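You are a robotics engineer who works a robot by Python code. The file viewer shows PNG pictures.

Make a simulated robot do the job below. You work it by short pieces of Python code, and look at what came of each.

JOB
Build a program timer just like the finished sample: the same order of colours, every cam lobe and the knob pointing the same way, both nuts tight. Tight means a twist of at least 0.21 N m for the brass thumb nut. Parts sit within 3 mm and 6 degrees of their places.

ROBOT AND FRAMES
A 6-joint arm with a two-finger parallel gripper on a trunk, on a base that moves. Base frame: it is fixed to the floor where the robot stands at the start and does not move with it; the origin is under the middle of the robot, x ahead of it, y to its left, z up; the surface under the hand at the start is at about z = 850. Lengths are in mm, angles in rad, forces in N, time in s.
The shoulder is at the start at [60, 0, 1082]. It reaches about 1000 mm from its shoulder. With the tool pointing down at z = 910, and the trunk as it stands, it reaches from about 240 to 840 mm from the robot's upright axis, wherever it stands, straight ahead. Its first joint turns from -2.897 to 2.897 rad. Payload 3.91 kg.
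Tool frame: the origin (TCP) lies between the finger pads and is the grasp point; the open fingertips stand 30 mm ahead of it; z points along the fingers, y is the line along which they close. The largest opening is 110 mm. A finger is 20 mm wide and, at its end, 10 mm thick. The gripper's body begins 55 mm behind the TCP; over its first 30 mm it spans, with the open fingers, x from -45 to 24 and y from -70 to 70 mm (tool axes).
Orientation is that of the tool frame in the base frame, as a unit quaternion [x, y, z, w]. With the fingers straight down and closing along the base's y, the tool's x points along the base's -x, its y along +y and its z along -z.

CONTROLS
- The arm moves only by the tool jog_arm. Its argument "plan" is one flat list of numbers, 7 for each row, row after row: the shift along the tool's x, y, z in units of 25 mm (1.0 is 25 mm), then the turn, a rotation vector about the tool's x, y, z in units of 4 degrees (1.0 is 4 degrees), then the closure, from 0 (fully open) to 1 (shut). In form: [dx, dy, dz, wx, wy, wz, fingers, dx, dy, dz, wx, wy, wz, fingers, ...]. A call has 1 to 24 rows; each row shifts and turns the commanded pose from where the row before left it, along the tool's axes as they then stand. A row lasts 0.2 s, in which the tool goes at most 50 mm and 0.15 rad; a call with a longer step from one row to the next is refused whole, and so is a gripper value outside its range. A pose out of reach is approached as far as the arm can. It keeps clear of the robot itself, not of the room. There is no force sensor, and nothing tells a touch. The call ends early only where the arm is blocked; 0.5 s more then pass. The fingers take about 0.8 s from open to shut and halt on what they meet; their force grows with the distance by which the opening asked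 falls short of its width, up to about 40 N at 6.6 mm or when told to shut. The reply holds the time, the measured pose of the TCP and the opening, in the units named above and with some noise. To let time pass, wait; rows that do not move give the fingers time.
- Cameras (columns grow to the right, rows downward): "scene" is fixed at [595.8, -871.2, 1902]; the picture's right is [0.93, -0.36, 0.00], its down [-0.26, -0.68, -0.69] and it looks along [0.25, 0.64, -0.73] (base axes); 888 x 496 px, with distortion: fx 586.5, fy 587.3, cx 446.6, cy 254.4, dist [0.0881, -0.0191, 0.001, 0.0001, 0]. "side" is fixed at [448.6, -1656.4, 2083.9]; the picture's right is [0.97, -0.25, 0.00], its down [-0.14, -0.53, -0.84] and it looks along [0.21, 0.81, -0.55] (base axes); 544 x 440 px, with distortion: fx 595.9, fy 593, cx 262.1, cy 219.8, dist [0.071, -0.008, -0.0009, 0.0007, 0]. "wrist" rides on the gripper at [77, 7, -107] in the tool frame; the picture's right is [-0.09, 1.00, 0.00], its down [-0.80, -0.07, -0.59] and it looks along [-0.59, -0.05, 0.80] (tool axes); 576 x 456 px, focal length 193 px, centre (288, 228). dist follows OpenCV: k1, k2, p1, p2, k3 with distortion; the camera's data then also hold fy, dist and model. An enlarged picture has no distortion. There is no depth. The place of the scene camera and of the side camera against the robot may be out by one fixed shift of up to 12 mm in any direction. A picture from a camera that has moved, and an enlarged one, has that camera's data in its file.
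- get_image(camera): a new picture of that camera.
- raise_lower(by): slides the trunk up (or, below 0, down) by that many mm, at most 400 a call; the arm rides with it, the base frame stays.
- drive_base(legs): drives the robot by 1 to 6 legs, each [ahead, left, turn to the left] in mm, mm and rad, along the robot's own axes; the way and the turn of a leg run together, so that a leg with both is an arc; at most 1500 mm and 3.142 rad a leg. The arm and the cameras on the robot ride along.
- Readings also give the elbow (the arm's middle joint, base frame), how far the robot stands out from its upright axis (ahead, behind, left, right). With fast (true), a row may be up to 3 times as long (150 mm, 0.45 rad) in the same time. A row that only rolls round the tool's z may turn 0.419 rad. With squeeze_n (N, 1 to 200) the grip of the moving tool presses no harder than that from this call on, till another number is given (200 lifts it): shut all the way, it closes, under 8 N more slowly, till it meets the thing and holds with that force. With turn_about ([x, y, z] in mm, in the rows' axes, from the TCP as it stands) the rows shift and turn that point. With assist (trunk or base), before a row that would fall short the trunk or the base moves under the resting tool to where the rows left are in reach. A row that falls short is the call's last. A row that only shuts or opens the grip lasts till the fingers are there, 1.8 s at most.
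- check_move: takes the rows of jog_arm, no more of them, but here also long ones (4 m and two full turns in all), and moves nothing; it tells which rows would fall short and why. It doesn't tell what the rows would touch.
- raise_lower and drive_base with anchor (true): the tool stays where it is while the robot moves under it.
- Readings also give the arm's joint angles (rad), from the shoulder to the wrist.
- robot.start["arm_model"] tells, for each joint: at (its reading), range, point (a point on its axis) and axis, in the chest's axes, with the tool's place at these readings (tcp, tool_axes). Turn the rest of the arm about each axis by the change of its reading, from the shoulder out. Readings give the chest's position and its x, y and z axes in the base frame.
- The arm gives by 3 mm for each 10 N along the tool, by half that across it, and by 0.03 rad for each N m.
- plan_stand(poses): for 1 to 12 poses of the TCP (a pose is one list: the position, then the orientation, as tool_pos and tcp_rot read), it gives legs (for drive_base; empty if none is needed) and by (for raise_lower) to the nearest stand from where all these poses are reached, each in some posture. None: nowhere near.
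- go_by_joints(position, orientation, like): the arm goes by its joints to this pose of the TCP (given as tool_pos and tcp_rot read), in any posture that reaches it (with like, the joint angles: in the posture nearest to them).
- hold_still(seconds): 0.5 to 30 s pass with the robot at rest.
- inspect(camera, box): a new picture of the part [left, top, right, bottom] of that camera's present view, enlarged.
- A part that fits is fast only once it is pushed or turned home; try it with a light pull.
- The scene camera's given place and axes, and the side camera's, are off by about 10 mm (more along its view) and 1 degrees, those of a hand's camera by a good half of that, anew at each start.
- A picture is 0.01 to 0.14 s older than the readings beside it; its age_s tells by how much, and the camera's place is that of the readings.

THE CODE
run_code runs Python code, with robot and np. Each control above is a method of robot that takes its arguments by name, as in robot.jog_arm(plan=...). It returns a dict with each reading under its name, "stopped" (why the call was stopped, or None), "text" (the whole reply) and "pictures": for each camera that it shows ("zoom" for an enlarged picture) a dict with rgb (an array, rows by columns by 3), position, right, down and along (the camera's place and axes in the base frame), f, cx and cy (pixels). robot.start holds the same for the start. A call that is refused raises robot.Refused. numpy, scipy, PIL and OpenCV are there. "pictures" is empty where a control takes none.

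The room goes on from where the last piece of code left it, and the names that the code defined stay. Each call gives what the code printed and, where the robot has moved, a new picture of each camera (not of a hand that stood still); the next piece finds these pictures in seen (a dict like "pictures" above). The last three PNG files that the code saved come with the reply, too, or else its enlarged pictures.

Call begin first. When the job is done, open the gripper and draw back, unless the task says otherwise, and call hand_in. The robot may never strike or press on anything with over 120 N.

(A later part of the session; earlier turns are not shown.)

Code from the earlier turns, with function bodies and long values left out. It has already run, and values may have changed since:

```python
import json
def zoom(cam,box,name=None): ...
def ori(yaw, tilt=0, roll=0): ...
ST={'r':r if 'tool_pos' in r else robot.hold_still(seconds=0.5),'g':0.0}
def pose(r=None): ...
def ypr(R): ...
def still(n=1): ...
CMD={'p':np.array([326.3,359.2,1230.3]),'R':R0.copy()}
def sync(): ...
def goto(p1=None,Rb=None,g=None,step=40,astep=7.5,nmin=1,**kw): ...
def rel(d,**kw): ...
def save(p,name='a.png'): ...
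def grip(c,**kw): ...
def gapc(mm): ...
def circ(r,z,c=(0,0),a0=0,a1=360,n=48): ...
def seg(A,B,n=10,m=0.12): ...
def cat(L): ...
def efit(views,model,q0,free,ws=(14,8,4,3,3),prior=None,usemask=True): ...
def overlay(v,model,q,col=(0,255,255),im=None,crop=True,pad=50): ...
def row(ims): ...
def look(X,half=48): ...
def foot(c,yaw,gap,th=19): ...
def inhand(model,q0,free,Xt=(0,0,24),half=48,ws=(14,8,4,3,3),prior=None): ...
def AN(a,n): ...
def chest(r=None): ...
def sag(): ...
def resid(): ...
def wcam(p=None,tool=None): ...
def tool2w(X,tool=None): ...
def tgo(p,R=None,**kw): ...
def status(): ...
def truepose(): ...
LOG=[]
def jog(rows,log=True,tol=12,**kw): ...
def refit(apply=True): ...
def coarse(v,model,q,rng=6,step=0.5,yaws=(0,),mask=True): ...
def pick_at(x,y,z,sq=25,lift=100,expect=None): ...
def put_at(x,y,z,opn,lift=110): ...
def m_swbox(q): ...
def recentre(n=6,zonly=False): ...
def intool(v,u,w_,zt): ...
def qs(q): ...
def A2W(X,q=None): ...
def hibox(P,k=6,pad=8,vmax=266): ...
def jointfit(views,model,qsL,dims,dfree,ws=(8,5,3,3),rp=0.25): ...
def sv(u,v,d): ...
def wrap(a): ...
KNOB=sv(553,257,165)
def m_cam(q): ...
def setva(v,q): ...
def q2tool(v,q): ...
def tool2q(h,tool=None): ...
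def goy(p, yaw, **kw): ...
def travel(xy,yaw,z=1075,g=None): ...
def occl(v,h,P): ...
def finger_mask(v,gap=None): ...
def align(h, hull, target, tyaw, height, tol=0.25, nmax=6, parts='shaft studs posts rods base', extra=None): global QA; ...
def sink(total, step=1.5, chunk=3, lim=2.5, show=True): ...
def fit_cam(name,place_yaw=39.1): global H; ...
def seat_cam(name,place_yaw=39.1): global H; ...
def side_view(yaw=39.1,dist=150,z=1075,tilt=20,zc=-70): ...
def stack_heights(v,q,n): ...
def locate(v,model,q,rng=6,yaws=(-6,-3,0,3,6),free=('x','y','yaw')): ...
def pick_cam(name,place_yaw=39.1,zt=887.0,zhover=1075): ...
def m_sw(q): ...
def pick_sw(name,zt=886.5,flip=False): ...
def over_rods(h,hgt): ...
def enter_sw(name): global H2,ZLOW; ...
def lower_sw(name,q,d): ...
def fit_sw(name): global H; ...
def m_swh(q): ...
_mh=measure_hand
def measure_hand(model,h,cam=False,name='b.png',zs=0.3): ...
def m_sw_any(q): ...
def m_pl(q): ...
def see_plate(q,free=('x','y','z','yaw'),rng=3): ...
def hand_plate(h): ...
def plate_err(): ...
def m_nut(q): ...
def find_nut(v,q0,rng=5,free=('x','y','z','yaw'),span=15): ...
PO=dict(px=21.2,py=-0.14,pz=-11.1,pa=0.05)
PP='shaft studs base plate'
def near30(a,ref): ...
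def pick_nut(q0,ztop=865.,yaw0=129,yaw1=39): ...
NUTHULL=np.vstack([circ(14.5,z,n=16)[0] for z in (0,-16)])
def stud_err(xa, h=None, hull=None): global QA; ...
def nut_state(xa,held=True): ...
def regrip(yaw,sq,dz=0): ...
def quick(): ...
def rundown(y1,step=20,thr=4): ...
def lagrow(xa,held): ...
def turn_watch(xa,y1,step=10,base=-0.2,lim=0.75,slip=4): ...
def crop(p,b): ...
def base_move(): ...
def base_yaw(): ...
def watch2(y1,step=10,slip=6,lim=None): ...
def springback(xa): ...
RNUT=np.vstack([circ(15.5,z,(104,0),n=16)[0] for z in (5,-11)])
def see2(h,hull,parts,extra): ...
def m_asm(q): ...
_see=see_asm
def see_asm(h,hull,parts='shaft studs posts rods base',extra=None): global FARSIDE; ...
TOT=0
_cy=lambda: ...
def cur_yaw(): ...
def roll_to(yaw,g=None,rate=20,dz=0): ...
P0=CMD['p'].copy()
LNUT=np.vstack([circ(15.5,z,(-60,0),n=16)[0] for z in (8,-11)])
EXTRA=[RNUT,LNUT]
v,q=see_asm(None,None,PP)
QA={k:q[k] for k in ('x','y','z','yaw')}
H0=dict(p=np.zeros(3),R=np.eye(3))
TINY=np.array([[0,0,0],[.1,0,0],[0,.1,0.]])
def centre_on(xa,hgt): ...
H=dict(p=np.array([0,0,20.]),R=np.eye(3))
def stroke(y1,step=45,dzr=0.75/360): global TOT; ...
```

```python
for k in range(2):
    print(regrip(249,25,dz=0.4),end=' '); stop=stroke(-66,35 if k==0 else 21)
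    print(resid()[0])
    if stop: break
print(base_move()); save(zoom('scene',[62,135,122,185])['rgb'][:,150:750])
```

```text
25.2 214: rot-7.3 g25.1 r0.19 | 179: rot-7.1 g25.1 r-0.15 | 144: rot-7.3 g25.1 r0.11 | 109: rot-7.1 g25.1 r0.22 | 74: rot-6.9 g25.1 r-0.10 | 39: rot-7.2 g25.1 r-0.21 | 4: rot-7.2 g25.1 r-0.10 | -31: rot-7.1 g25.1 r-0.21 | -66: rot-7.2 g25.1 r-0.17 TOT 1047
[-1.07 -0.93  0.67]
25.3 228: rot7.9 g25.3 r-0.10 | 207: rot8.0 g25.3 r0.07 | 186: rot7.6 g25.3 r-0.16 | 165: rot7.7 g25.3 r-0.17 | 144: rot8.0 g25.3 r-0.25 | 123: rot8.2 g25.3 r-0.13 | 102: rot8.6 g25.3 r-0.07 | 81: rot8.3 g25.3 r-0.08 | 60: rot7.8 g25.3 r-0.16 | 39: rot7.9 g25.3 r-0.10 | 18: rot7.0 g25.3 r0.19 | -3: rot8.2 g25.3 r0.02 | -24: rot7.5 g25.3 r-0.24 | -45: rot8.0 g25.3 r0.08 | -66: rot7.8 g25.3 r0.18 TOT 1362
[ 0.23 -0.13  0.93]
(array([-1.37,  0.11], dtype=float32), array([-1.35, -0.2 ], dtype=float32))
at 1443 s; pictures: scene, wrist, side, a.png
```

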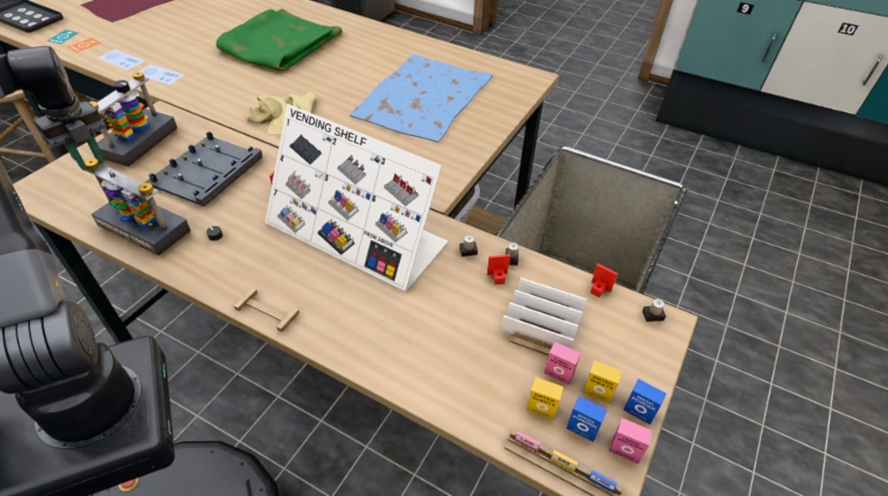

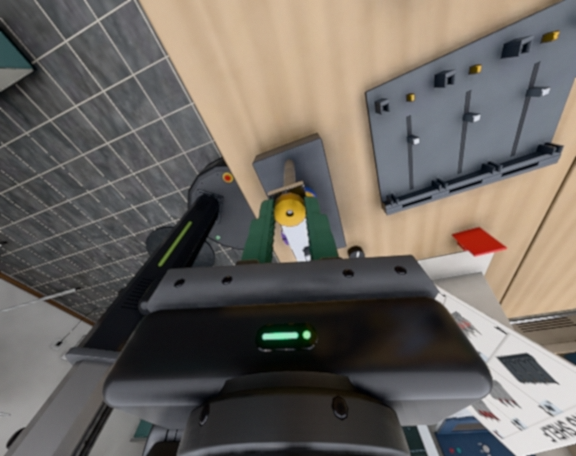

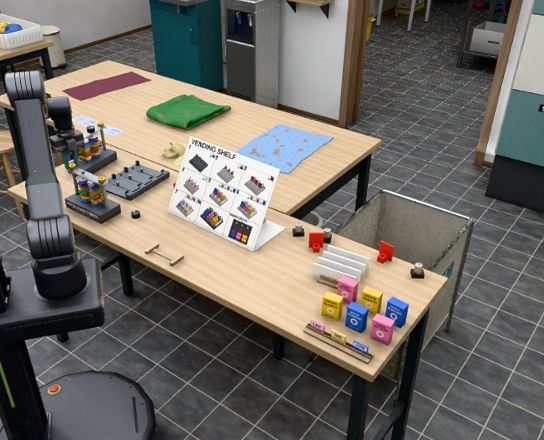

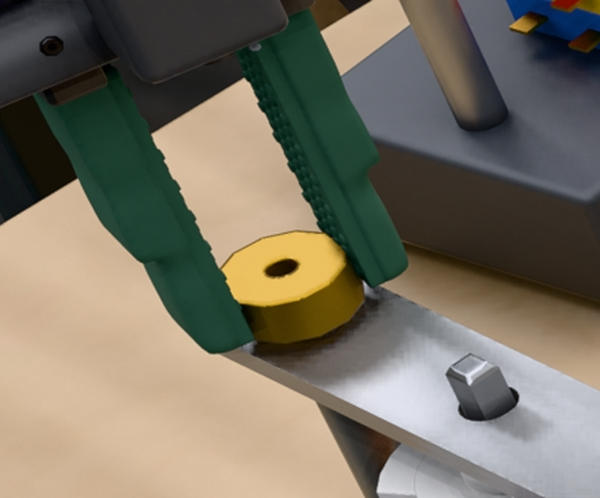

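```python
def tighten(y1,step=15,lim=4.5):
    global TOT
    y=cur_yaw(); out=[]; r0=quick()[0]; rs=r0
    while y>y1+1e-3:
        d=min(step,y-y1); y-=d; roll_to(y,rate=4,dz=-d/900); rr=resid()[1][2]; still(); rot=quick()[0]; dr=(rot-r0+10)%30-10; r0=rot; TOT+=d-dr
        out.append(f"{y:.0f}: rot{rot:.1f} g{ST['r']['finger_gap']} r{rr:.2f}/{resid()[1][2]:.2f}")
        if (rot-rs+10)%30-10>lim: print(' | '.join(out),'TOT',round(TOT)); return True
    print(' | '.join(out),'TOT',round(TOT)); return False
print(regrip(249,30,dz=0.2)); stop=tighten(-66); print(stop,base_move()); save(zoom('scene',[62,135,122,185])['rgb'][:,150:750])
```

```text
25.5
234: rot-7.3 g25.5 r-0.15/-0.25 | 219: rot-7.3 g25.5 r-0.10/-0.10 | 204: rot-7.2 g25.5 r0.13/0.13 | 189: rot-7.1 g25.5 r0.29/0.18 | 174: rot-6.9 g25.5 r0.27/0.27 | 159: rot-7.0 g25.5 r0.27/0.15 | 144: rot-7.1 g25.5 r0.36/0.25 | 129: rot-7.2 g25.5 r0.33/0.07 | 114: rot-6.9 g25.5 r0.59/0.34 | 99: rot-5.5 g25.5 r0.82/0.41 | 84: rot-6.5 g25.5 r0.32/0.09 | 69: rot-5.6 g25.5 r0.64/0.32 | 54: rot-6.1 g25.5 r0.92/0.51 | 39: rot-5.2 g25.3 r0.99/0.52 | 24: rot-4.7 g25.2 r0.82/0.49 | 9: rot-1.5 g25.8 r0.87/0.52 TOT 1597
True (array([-1.55,  0.01], dtype=float32), array([-1.15, -0.61], dtype=float32))
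at 1475 s; pictures: scene, wrist, side, a.png
```

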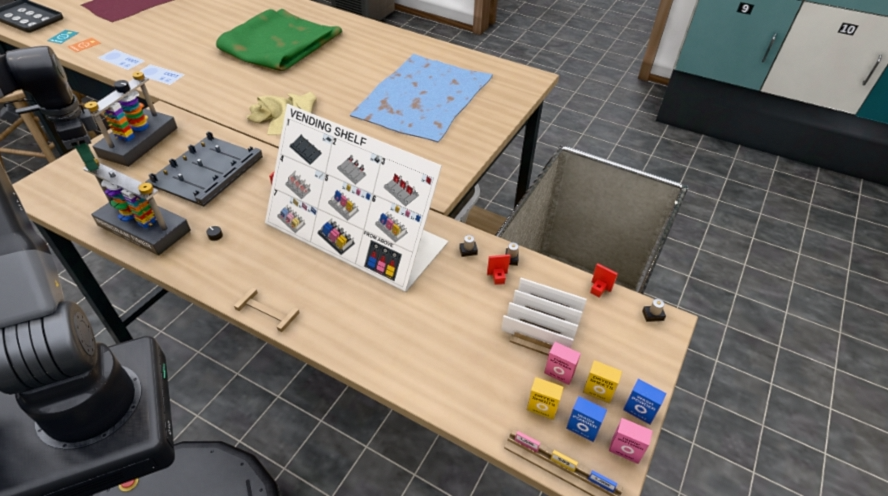

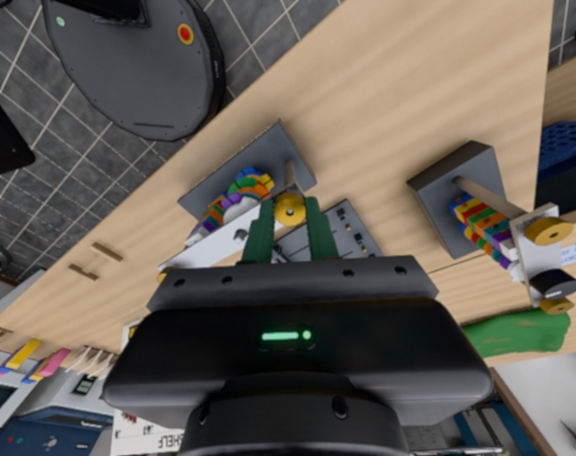

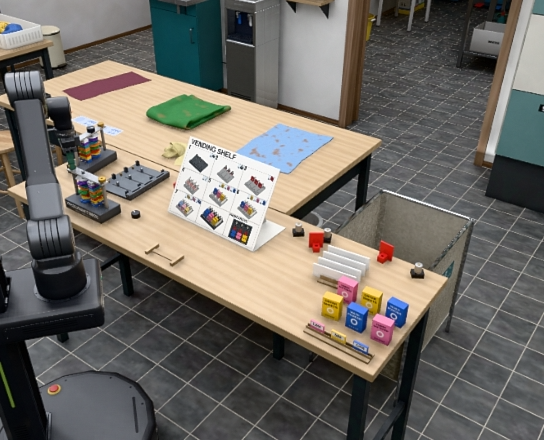

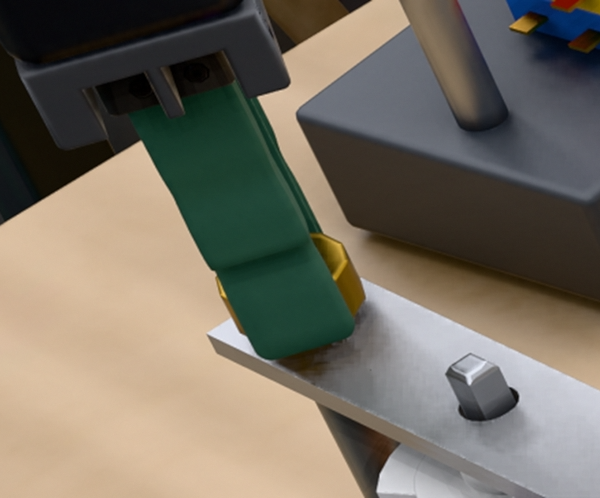

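```python
import inspect as _i
print(status())
print(KNOB)
print(QA, PO, PP)
```

```text
t 1475.4 true [ 281.07  438.13 1041.71] [ 9. -0.  0.] sag [0. 0. 0.] res [-1.07 -0.23  0.49] gap 25.8 q7 1.438
None
{'x': np.float64(483.81227699091596), 'y': np.float64(292.4652639765365), 'z': 863.0, 'yaw': np.float64(113.96064168311614)}
{'x': np.float64(318.6937954023132), 'y': np.float64(390.7126259883908), 'z': np.float64(1018.0554435724694), 'yaw': np.float64(-50.965283851364575)} {'px': np.float64(21.25801294004813), 'py': np.float64(0.4344156139835148), 'pz': np.float64(-11.291772839049194), 'pa': np.float64(-0.3564676521275825)} shaft studs base plate
at 1475 s; pictures: none, as the robot has not moved
```

```python
print(resid())
t=springback(-60)
rel([0,0,15],step=8); goto([*CMD['p'][:2],1085]); still(); status()
save(zoom('scene',[70,130,190,250]))
```

```text
(array([-1.07, -0.23,  0.49]), array([-0.23, -0.02,  0.52]))
spring back [-51.29 -51.28] [-50.72 -50.72] deg 0.56 -> Nm 0.33 | readings 0.34
t 1478.9 true [ 281.07  438.13 1085.  ] [ 9. -0.  0.] sag [0. 0. 0.] res [-1.27  1.67  2.3 ] gap 36.9 q7 1.45
at 1479 s; pictures: scene, wrist, side, a.png
```

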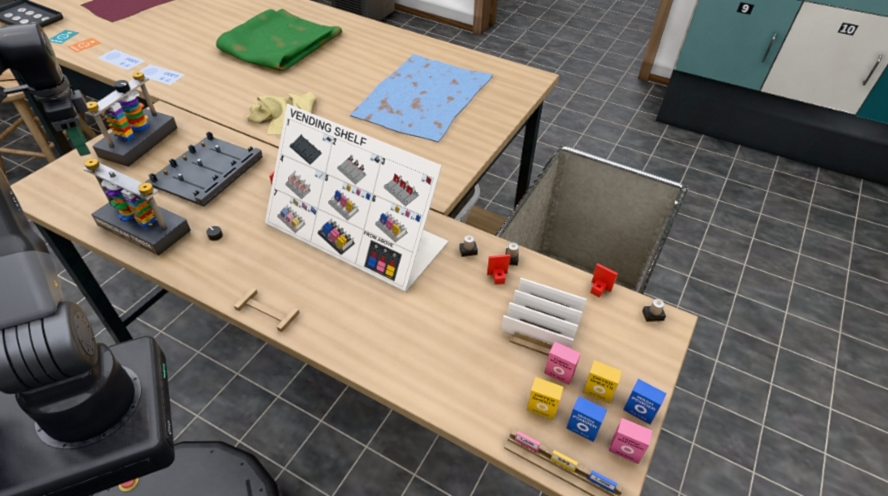

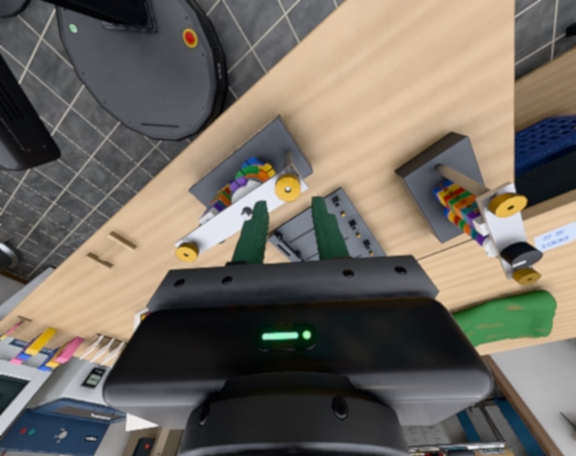

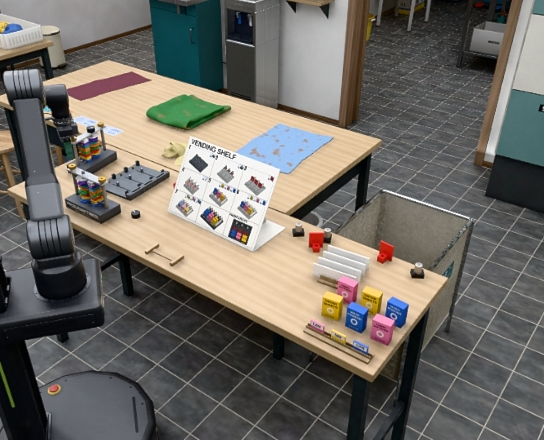

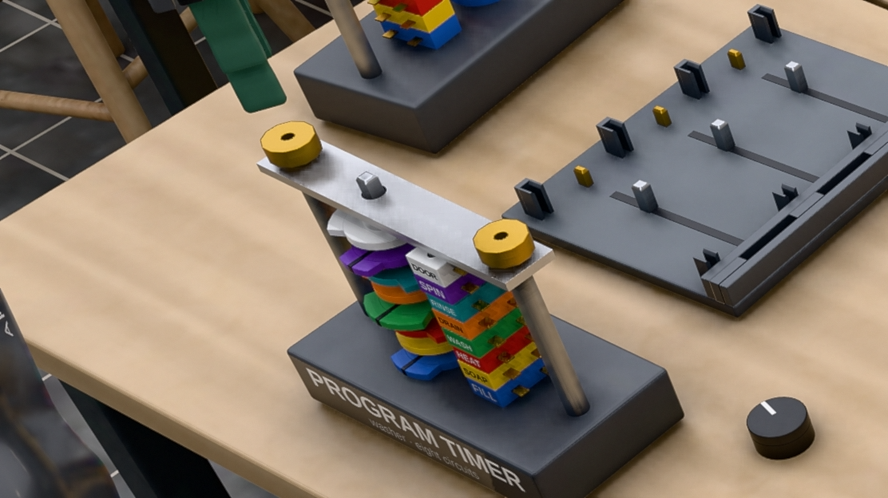

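```python
print(RNUT if not callable(RNUT) else 'fn', type(EXTRA), len(EXTRA))
P=A2W([104,0,0]); travel(P[:2],39,1085); still(); recentre(3)
v,q,e=centre_on(104,25); status()
c=look(tool2w([0,0,22])[0]); save(row([c['rgb'],zoom('scene',[120,160,180,210])['rgb'][:456]]))
```

```text
[[119.5    0.     5.  ]
 [118.32   5.93   5.  ]
 [114.96  10.96   5.  ]
 [109.93  14.32   5.  ]
 [104.    15.5    5.  ]
 [ 98.07  14.32   5.  ]
 [ 93.04  10.96   5.  ]
 [ 89.68   5.93   5.  ]
 [ 88.5    0.     5.  ]
 [ 89.68  -5.93   5.  ]
 [ 93.04 -10.96   5.  ]
 [ 98.07 -14.32   5.  ]
 [104.   -15.5    5.  ]
 [109.93 -14.32   5.  ]
 [114.96 -10.96   5.  ]
 [118.32  -5.93   5.  ]
 [119.5    0.   -11.  ]
 [118.32   5.93 -11.  ]
 [114.96  10.96 -11.  ]
 [109.93  14.32 -11.  ]
 [104.    15.5  -11.  ]
 [ 98.07  14.32 -11.  ]
 [ 93.04  10.96 -11.  ]
 [ 89.68   5.93 -11.  ]
 [ 88.5    0.   -11.  ]
 [ 89.68  -5.93 -11.  ]
 [ 93.04 -10.96 -11.  ]
 [ 98.07 -14.32 -11.  ]
 [104.   -15.5  -11.  ]
 [109.93 -14.32 -11.  ]
 [114.96 -10.96 -11.  ]
 [118.32  -5.93 -11.  ]] <class 'list'> 2
recentre [-1.27 -0.78  2.39]
align 0 err [-3.05 -1.6   0.69] yaw 0 | asm [ 316.34  389.52 1017.27  -50.95    0.12   -0.18] 151 0.11
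align 1 err [-0.31 -0.08  0.71] yaw 0 | asm [ 315.94  389.36 1017.25  -50.97   -0.2    -0.2 ] 137 0.28
t 1484.7 true [ 381.76  308.78 1041.91] [39. -0.  0.] sag [0. 0. 0.] res [ 2.54 -0.28 -0.71] gap 36.9 q7 0.695
at 1485 s; pictures: scene, wrist, side, a.png
```

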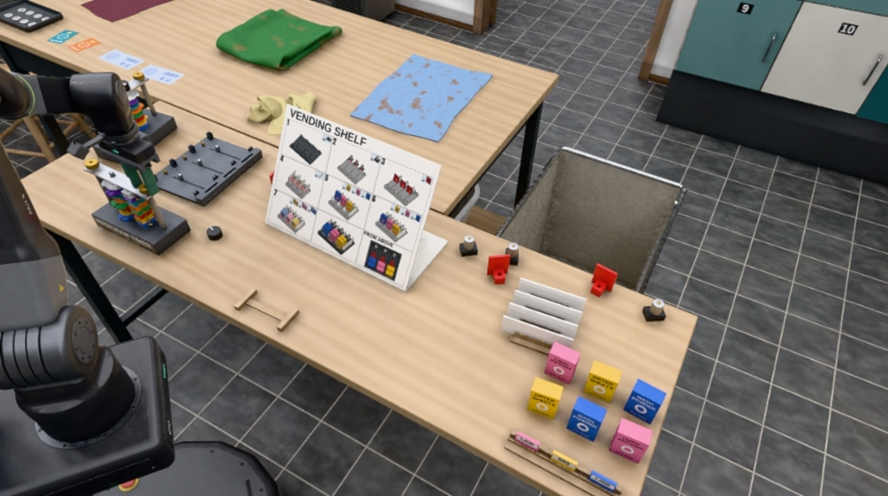

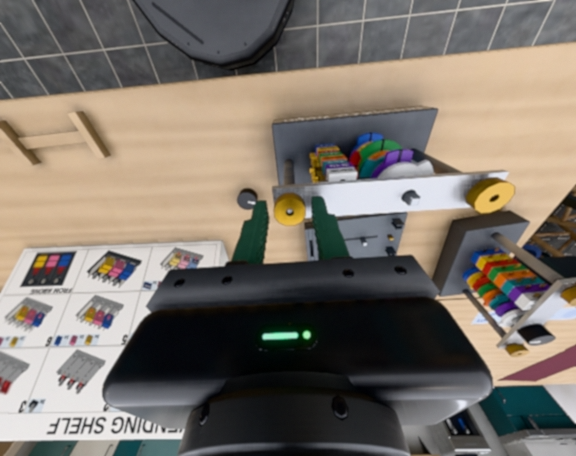

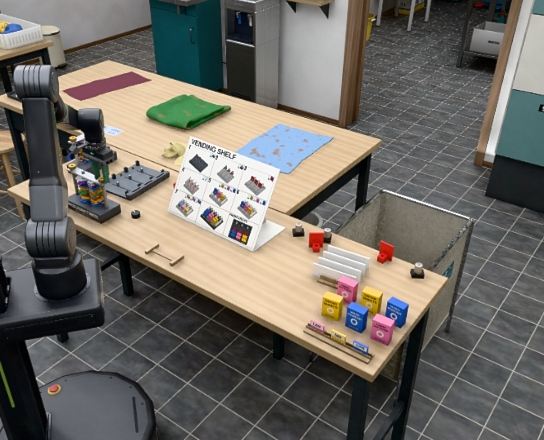

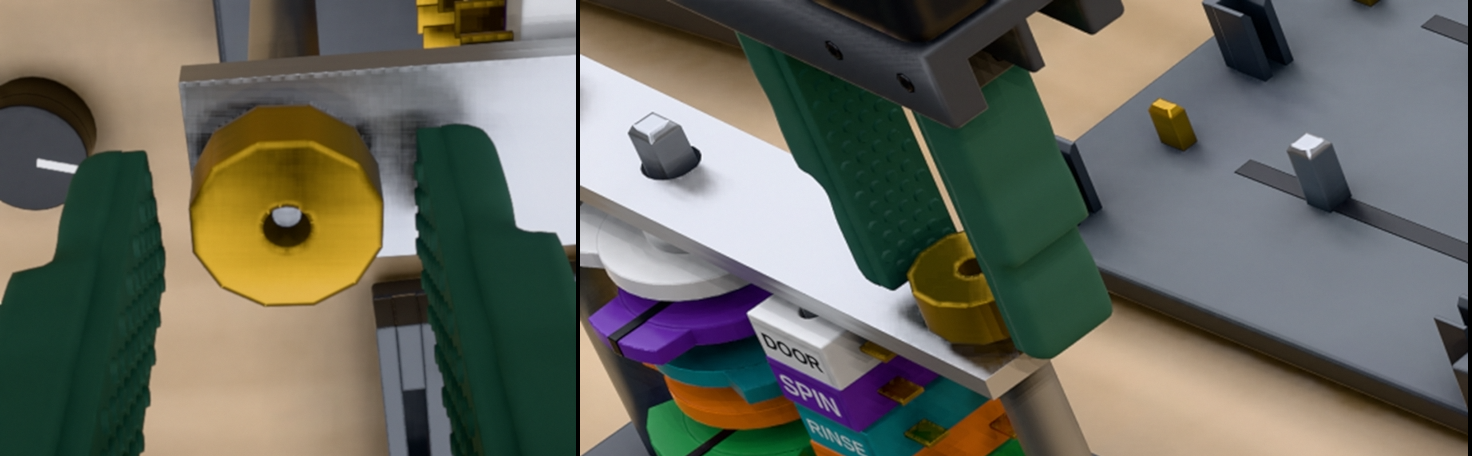

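```python
rot,hz,c,n=quick(); print('rot',rot,hz,n['inl'])
g=grip(1,squeeze_n=12); still(); print(39,g,ST['r']['finger_gap'],quick()[0])
for y in (54,69):
    g=regrip(y,12); print(y,g,ST['r']['finger_gap'],quick()[0],resid())
c=look(tool2w([0,0,22])[0]); save(c)
```

```text
rot -2.6165852944021637 [ 1.45  0.18 18.84] 81
39 27.4 27.4 -2.7355517450234714
54 25.9 26.0 11.669855928268042 (array([ 1.74, -1.18, -0.61]), array([-0.2 , -0.1 ,  0.16]))
69 27.1 27.1 -2.615941577742859 (array([ 1.84, -1.28, -0.71]), array([0.  , 0.  , 0.22]))
at 1493 s; pictures: scene, wrist, side, a.png
```

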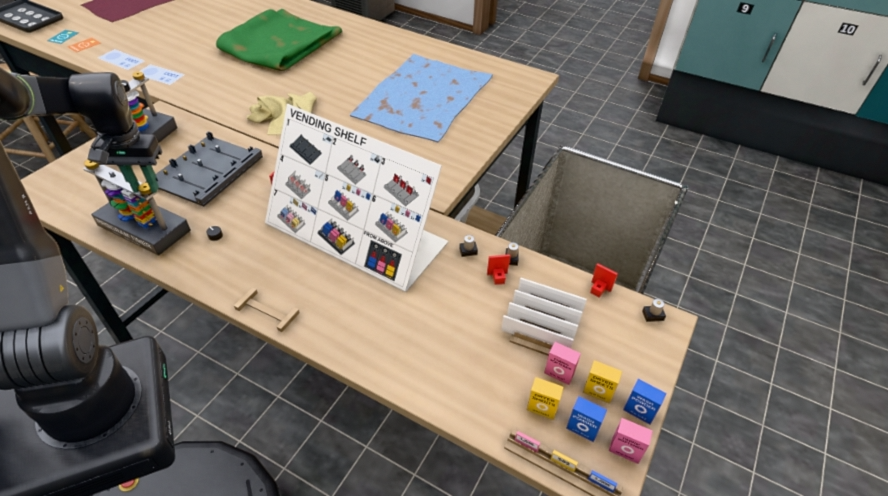

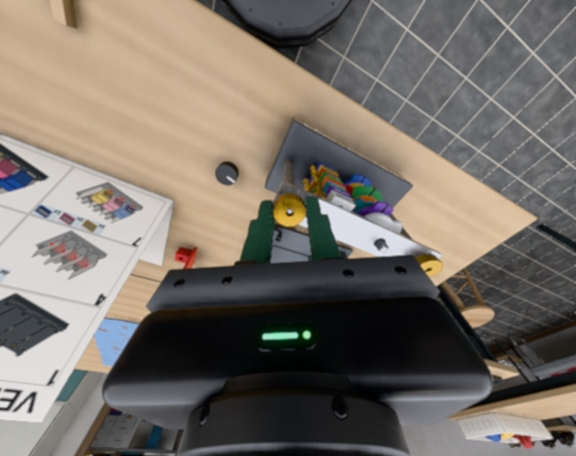

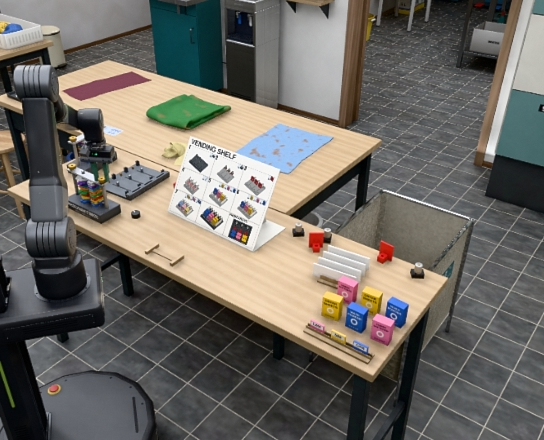

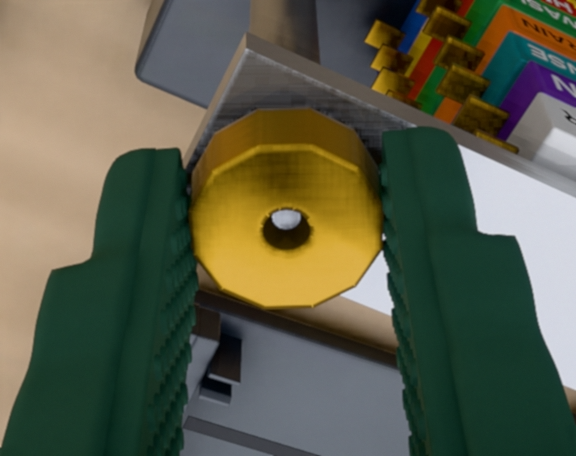

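```python
grip(gapc(37)); roll_to(58,rate=8); roll_to(53,rate=2); still(); print('baseline',resid()[1][2]); b0=resid()[1][2]
g=grip(1,squeeze_n=30); still(); r0=quick()[0]; y=53; print(g,r0,resid()[1][2])
for i in range(7):
    y-=1.5; roll_to(y,rate=1.5); rr=resid()[1][2]; still(); rot=quick()[0]; d=(rot-r0+10)%30-10
    print(f"{y:.1f} grip-turn {d:.1f} nut turned {53-y-d:.1f} gap {ST['r']['finger_gap']} give {rr-b0:.2f}/{resid()[1][2]-b0:.2f}")
    if d>4.5: break
c=look(tool2w([0,0,22])[0]); save(c)
```

```text
baseline -0.023642858085712502
26.0 12.527924142419991 0.33500333818167094
51.5 grip-turn 0.6 nut turned 0.9 gap 25.9 give 1.14/0.88
50.0 grip-turn 1.6 nut turned 1.4 gap 26.0 give 1.10/0.59
48.5 grip-turn 2.3 nut turned 2.2 gap 25.8 give 0.81/0.55
47.0 grip-turn 3.0 nut turned 3.0 gap 26.2 give 1.08/0.56
45.5 grip-turn 4.4 nut turned 3.1 gap 26.3 give 0.79/0.42
44.0 grip-turn 5.2 nut turned 3.8 gap 26.1 give 0.80/0.43
at 1504 s; pictures: scene, wrist, side, a.png
```

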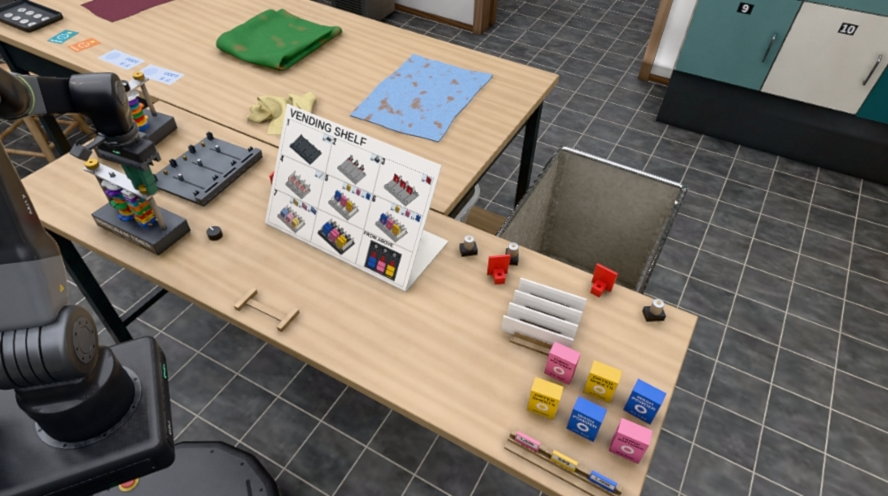

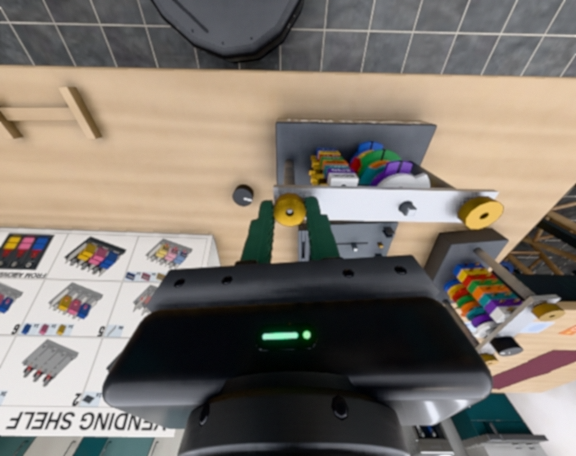

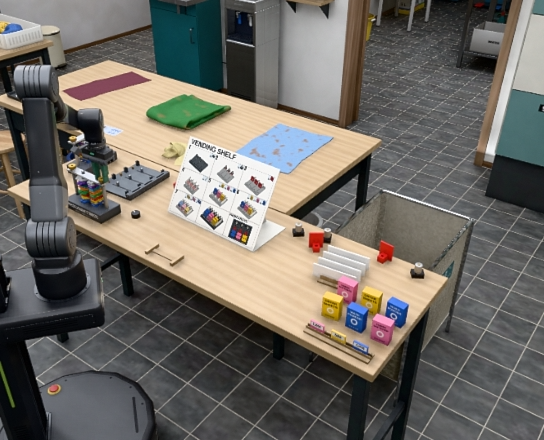

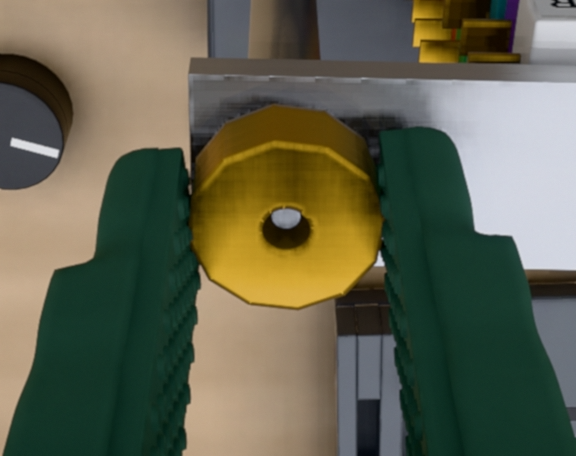

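```python
t=springback(104)
rel([0,0,15],step=8); goto([*CMD['p'][:2],1085]); still(); 
travel([KNOB['x'],KNOB['y']],60,1085); still(); status()
c=look([KNOB['x'],KNOB['y'],865],24); save(row([c['rgb'],zoom('scene',[198,218,230,248])['rgb']]))
```

```text
spring back [-51.41 -51.41] [-50.92 -50.92] deg 0.49 -> Nm 0.29 | readings 0.47
t 1509.4 true [ 483.81  292.47 1085.  ] [60. -0.  0.] sag [0. 0. 0.] res [2.39 0.83 1.2 ] gap 37.4 q7 0.11
at 1509 s; pictures: scene, wrist, side, a.png
```

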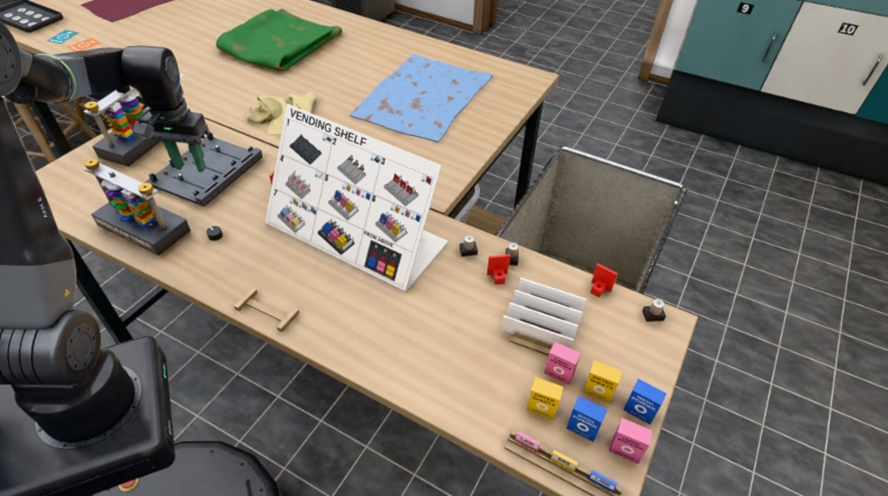

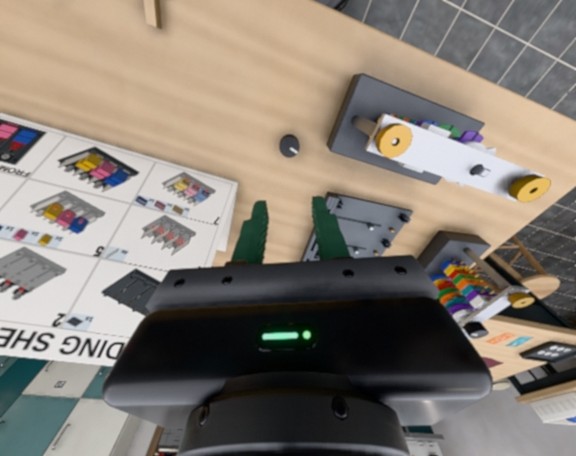

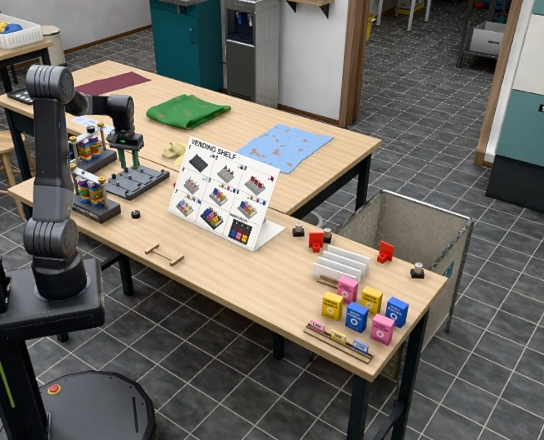

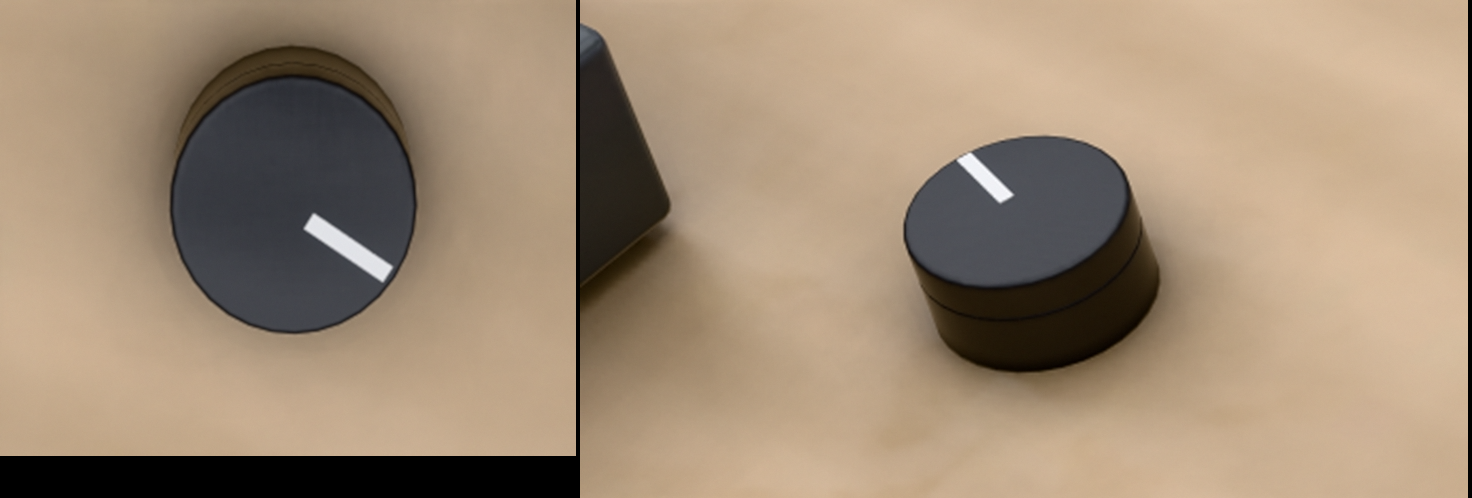

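```python
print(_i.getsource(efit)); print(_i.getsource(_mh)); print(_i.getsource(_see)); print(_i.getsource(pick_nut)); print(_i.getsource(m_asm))
KD=dict(kr=16.,kh=20.,m0=3.,m1=15.3,mw=1.3)
def m_knob(q):
    d={**KD,**q}; va=q.get('va',0)
    L=[circ(d['kr'],0,n=48),circ(d['kr'],-d['kh'],a0=va-55,a1=va+55,n=20),
       seg([d['m0'],d['mw'],0],[d['m1'],d['mw'],0],12),seg([d['m1'],-d['mw'],0],[d['m0'],-d['mw'],0],12),seg([d['m0'],-d['mw'],0],[d['m0'],d['mw'],0],3,0.25)]
    return cat(L)
KV=[c]
travel([KNOB['x'],KNOB['y']],159,1085); goto([KNOB['x']+8,KNOB['y']-4,1060],g=gapc(50)); still()
c=look([KNOB['x'],KNOB['y'],865],24); KV.append(c)
out=[]
for v in KV:
    q=setva(v,dict(x=KNOB['x'],y=KNOB['y'],z=870.,yaw=114.)); q=coarse(v,m_knob,q,8,0.5,yaws=(-6,-3,0,3,6)); q=efit(v,m_knob,q,['x','y','yaw','kr','kh','m0','mw'],ws=(14,8,4,3)); print({k:round(float(x),2) for k,x in q.items()}); out.append(overlay(v,m_knob,q))
save(row(out))
```

```text
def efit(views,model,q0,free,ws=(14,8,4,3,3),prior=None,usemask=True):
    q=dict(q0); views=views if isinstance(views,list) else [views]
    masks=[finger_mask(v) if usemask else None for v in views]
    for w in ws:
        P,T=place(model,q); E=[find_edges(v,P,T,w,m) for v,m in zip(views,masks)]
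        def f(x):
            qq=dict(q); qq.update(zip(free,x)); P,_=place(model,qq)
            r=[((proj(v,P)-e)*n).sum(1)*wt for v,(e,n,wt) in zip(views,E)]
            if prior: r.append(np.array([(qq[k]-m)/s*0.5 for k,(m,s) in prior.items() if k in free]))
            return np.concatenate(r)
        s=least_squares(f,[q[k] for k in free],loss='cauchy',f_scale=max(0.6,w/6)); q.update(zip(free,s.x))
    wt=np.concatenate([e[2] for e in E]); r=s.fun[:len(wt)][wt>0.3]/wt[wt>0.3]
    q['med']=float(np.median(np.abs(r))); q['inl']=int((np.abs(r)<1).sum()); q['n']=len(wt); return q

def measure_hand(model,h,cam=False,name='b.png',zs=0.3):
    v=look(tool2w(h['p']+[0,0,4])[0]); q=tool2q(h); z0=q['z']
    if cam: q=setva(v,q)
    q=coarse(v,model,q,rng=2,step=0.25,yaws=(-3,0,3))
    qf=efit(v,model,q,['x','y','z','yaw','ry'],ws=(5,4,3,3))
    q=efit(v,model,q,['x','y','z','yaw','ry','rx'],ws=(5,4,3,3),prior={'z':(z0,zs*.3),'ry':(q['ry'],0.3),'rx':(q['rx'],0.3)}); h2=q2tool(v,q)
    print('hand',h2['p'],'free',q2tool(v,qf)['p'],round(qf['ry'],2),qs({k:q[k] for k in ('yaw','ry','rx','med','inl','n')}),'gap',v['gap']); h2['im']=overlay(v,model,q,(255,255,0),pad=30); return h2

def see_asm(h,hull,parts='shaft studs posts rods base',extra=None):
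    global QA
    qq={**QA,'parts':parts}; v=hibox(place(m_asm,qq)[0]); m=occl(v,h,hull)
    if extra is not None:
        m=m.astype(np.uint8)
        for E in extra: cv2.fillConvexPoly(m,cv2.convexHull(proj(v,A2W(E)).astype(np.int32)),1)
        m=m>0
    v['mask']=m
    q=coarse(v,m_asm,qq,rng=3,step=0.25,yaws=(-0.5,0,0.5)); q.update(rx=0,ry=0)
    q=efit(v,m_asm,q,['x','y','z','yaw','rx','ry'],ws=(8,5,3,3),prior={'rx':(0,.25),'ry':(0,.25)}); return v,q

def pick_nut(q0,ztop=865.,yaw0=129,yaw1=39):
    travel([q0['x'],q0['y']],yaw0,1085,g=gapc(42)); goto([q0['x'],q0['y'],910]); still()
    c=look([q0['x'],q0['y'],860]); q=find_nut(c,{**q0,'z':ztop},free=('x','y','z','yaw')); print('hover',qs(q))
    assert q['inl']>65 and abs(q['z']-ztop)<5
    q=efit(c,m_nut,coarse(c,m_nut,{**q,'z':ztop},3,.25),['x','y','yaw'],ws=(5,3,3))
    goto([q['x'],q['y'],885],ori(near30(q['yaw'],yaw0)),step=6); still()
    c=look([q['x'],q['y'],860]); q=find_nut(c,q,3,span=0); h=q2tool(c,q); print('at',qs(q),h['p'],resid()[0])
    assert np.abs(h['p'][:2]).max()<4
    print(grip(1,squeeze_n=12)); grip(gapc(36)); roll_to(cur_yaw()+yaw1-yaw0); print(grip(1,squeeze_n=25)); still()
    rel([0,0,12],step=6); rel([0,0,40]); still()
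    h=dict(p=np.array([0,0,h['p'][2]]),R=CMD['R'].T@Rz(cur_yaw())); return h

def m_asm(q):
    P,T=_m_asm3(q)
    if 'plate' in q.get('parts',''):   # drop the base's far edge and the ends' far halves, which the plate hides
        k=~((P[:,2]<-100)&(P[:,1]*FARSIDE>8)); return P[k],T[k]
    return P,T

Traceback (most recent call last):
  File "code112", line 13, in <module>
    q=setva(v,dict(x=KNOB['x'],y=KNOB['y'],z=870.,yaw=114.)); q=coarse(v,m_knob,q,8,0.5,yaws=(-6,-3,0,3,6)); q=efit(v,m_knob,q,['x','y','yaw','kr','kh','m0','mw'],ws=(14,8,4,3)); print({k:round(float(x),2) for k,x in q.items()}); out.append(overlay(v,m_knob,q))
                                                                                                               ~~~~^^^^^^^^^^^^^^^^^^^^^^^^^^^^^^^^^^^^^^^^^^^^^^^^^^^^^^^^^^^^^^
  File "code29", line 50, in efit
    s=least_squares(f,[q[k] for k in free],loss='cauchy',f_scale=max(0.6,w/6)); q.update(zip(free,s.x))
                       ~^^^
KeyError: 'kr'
at 1514 s; pictures: scene, wrist, side, 4039_zoom.png
```

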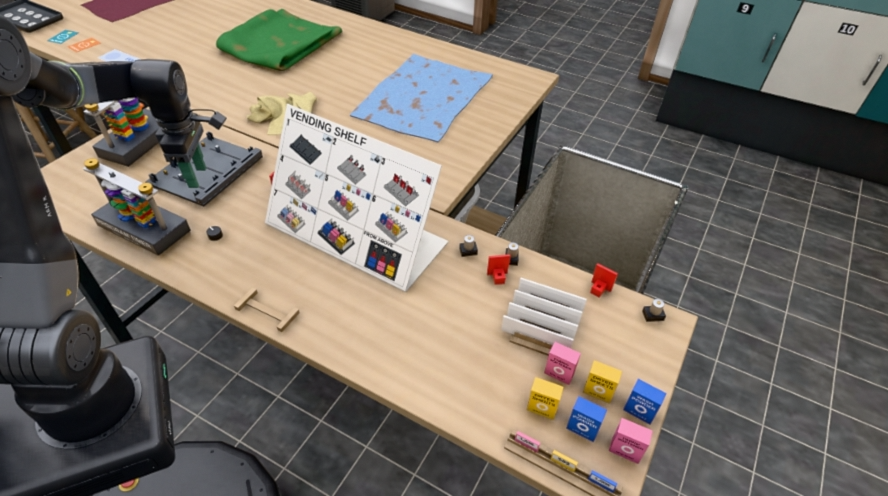

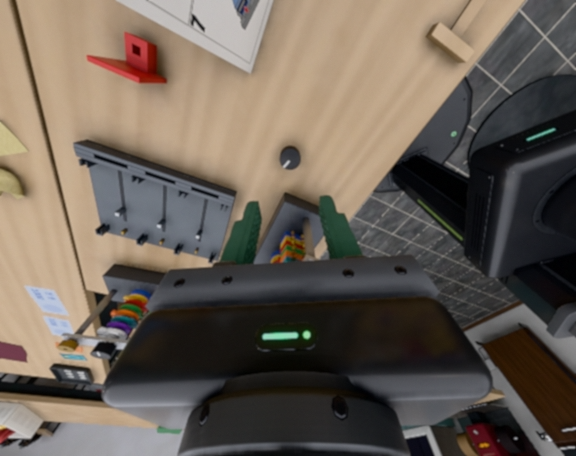

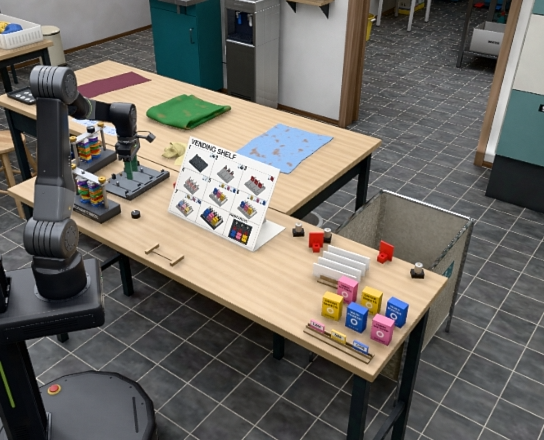

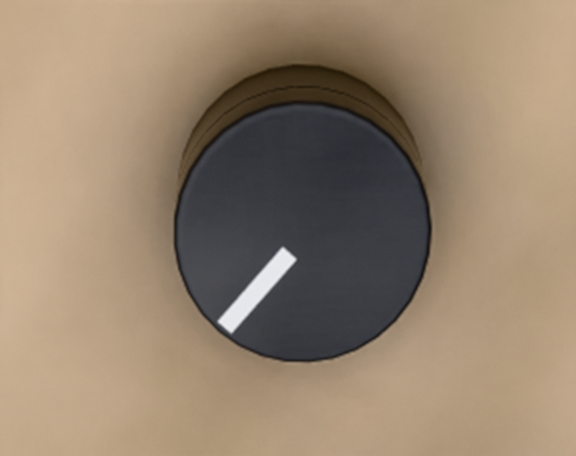

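```python
out=[]
for v in KV:
    q=setva(v,dict(x=KNOB['x'],y=KNOB['y'],z=870.,yaw=114.,**KD)); q=coarse(v,m_knob,q,8,0.5,yaws=(-6,-3,0,3,6)); q=efit(v,m_knob,q,['x','y','yaw','kr','kh','m0','mw'],ws=(14,8,4,3)); print({k:round(float(x),2) for k,x in q.items()}); out.append(overlay(v,m_knob,q))
save(row(out)); QK=q
```

```text
{'x': 481.29, 'y': 289.77, 'z': 870.0, 'yaw': 112.69, 'kr': 16.56, 'kh': 21.03, 'm0': 2.49, 'm1': 15.3, 'mw': 1.26, 'va': 122.14, 'med': 0.25, 'inl': 81.0, 'n': 95.0}
{'x': 483.5, 'y': 290.58, 'z': 870.0, 'yaw': 113.34, 'kr': 16.62, 'kh': 20.18, 'm0': 2.51, 'm1': 15.3, 'mw': 1.26, 'va': -139.01, 'med': 0.28, 'inl': 82.0, 'n': 95.0}
at 1514 s; pictures: a.png
```

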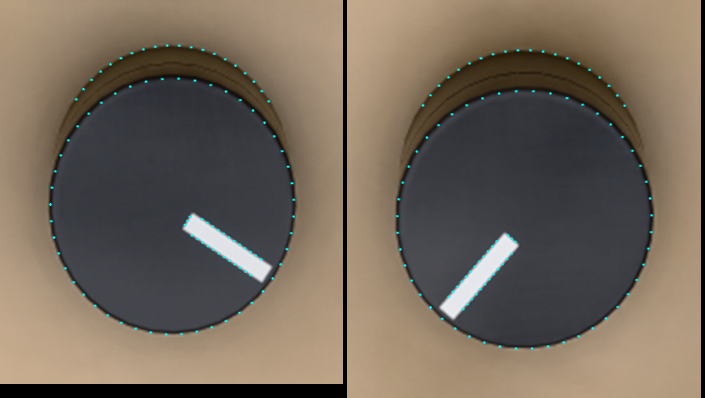

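```python
KD.update(kr=16.6,kh=20.,m0=2.5,m1=15.8,mw=1.25)
recentre(3)
goto([QK['x'],QK['y'],990],ori(158.3),step=20); still()
a=zoom('scene',[110,120,290,260])
goto([QK['x'],QK['y'],940],step=15); still(); status()
c=look([QK['x'],QK['y'],865],36); KV.append(c)
q=setva(c,{**QK,**KD}); q=coarse(c,m_knob,q,5,0.5); q=efit(c,m_knob,q,['x','y','yaw','kr','kh','m0','mw'],ws=(10,6,4,3)); print({k:round(float(x),2) for k,x in q.items()}); QK=q
save(row([zoom('scene',[110,120,290,260])['rgb'],overlay(c,m_knob,q)]))
```

```text
recentre [ 0.29  1.03 -1.5 ]
t 1517.3 true [483.5  290.58 940.  ] [158.3  -0.    0. ] sag [0. 0. 0.] res [ 1.3  -0.48 -0.3 ] gap 50.2 q7 -1.602
{'x': 481.73, 'y': 290.47, 'z': 870.0, 'yaw': 113.36, 'kr': 16.58, 'kh': 19.41, 'm0': 2.67, 'm1': 15.8, 'mw': 1.28, 'va': -138.89, 'med': 0.29, 'inl': 82.0, 'n': 95.0}
at 1517 s; pictures: scene, wrist, side, a.png
```

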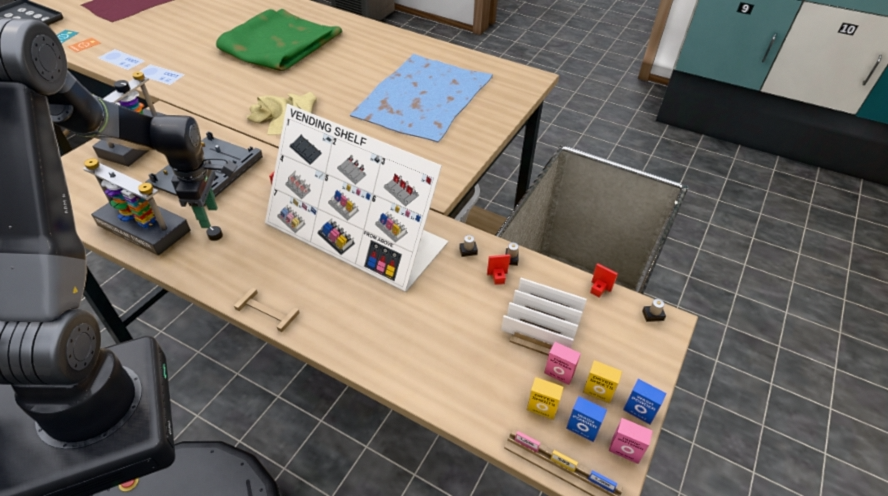

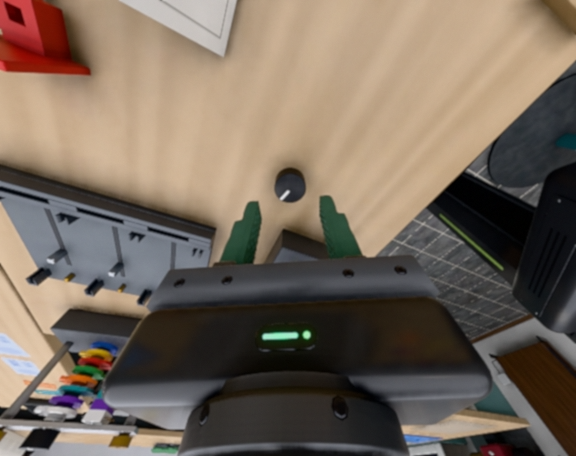

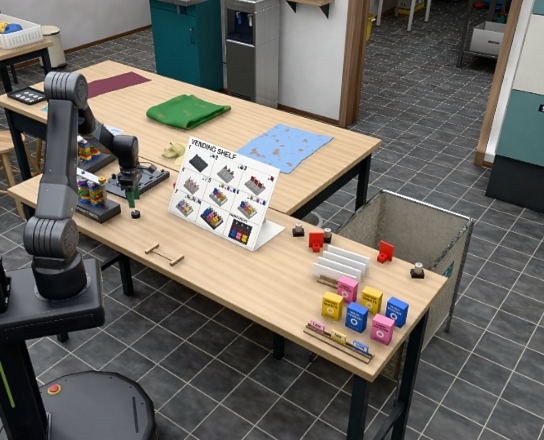

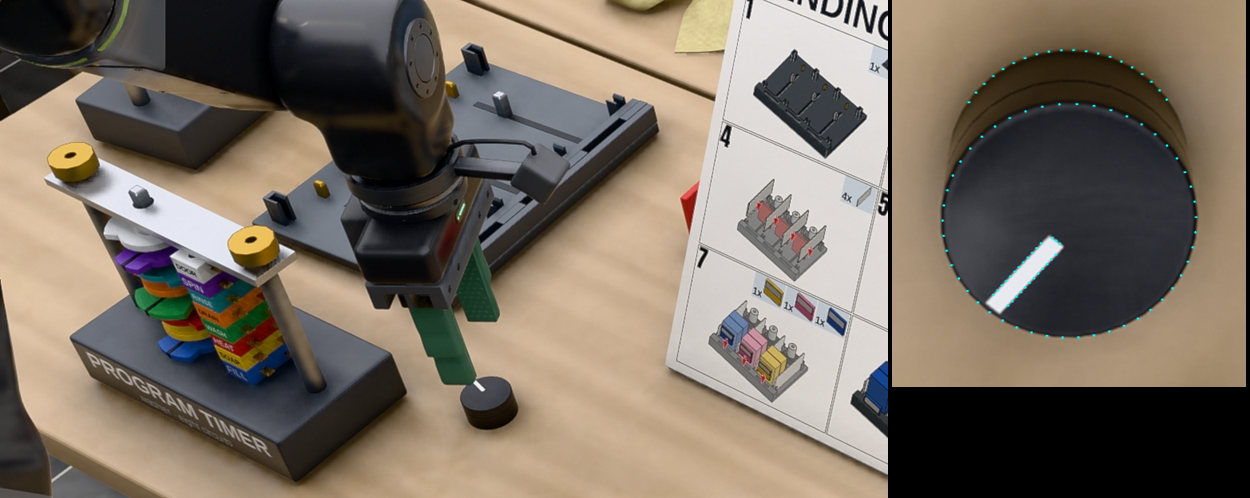

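```python
am=robot.start['arm_model']; r=ST['r']
print({k:v for k,v in r.items() if k not in('text','pictures')})
print(json.dumps(am)[:1800])
save(zoom('side',[50,100,170,230]))
```

```text
{'stopped': None, 'time_s': 1517.3, 'tool_pos': [484.8, 290.1, 939.7], 'tcp_rot': [0.982, -0.188, 0.001, -0.002], 'finger_gap': 50.2, 'joint angles': [-1.157, 0.747, 0.0, 1.592, -0.002, 0.798, -1.602], 'elbow': [334.6, 108.6, 1431.1], 'trunk travel left (down, up)': [-497.0, 43.0], 'robot x, y, heading': [170.7, -123.5, 0.005], 'stands out': [409.0, 280.0, 499.0, 280.0], 'chest position': [174.1, -124.1, 1081.3], 'chest axes': [[1.0, 0.0033, -0.0003], [-0.0033, 1.0, -0.0016], [0.0003, 0.0016, 1.0]]}
{"at": [-1.07984, 0.38223, 0.0, 1.48772, 0.0, 1.27165, 1.07984], "range": [[-2.86234, 2.86234], [-1.46608, 2.05949], [0.0, 0.0], [0.03491, 2.6529], [-2.86234, 2.86234], [-2.00713, 2.00713], [-3.00197, 3.00197]], "point": [[59.8, -1.0, -179.9], [59.8, -1.2, 0.1], [82.5, 41.1, 119.9], [113.5, 98.8, 417.9], [158.4, 183.0, 336.2], [326.2, 358.6, 264.3], [326.2, 358.7, 194.3]], "axis": [[0.0002, 0.0011, -1.0], [-0.8819, 0.4715, 0.0004], [0.0, 0.0, 0.0], [-0.8819, 0.4715, 0.0004], [0.4506, 0.843, -0.2937], [-0.8819, 0.4715, 0.0003], [0.0002, 0.0011, -1.0]], "slides": [false, false, false, false, false, false, false], "tcp": [326.2, 358.9, 59.3], "tool_axes": [[-1.0, 0.0, -0.0002], [-0.0001, 1.0, 0.0011], [0.0002, 0.0011, -1.0]]}
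at 1517 s; pictures: a.png
```

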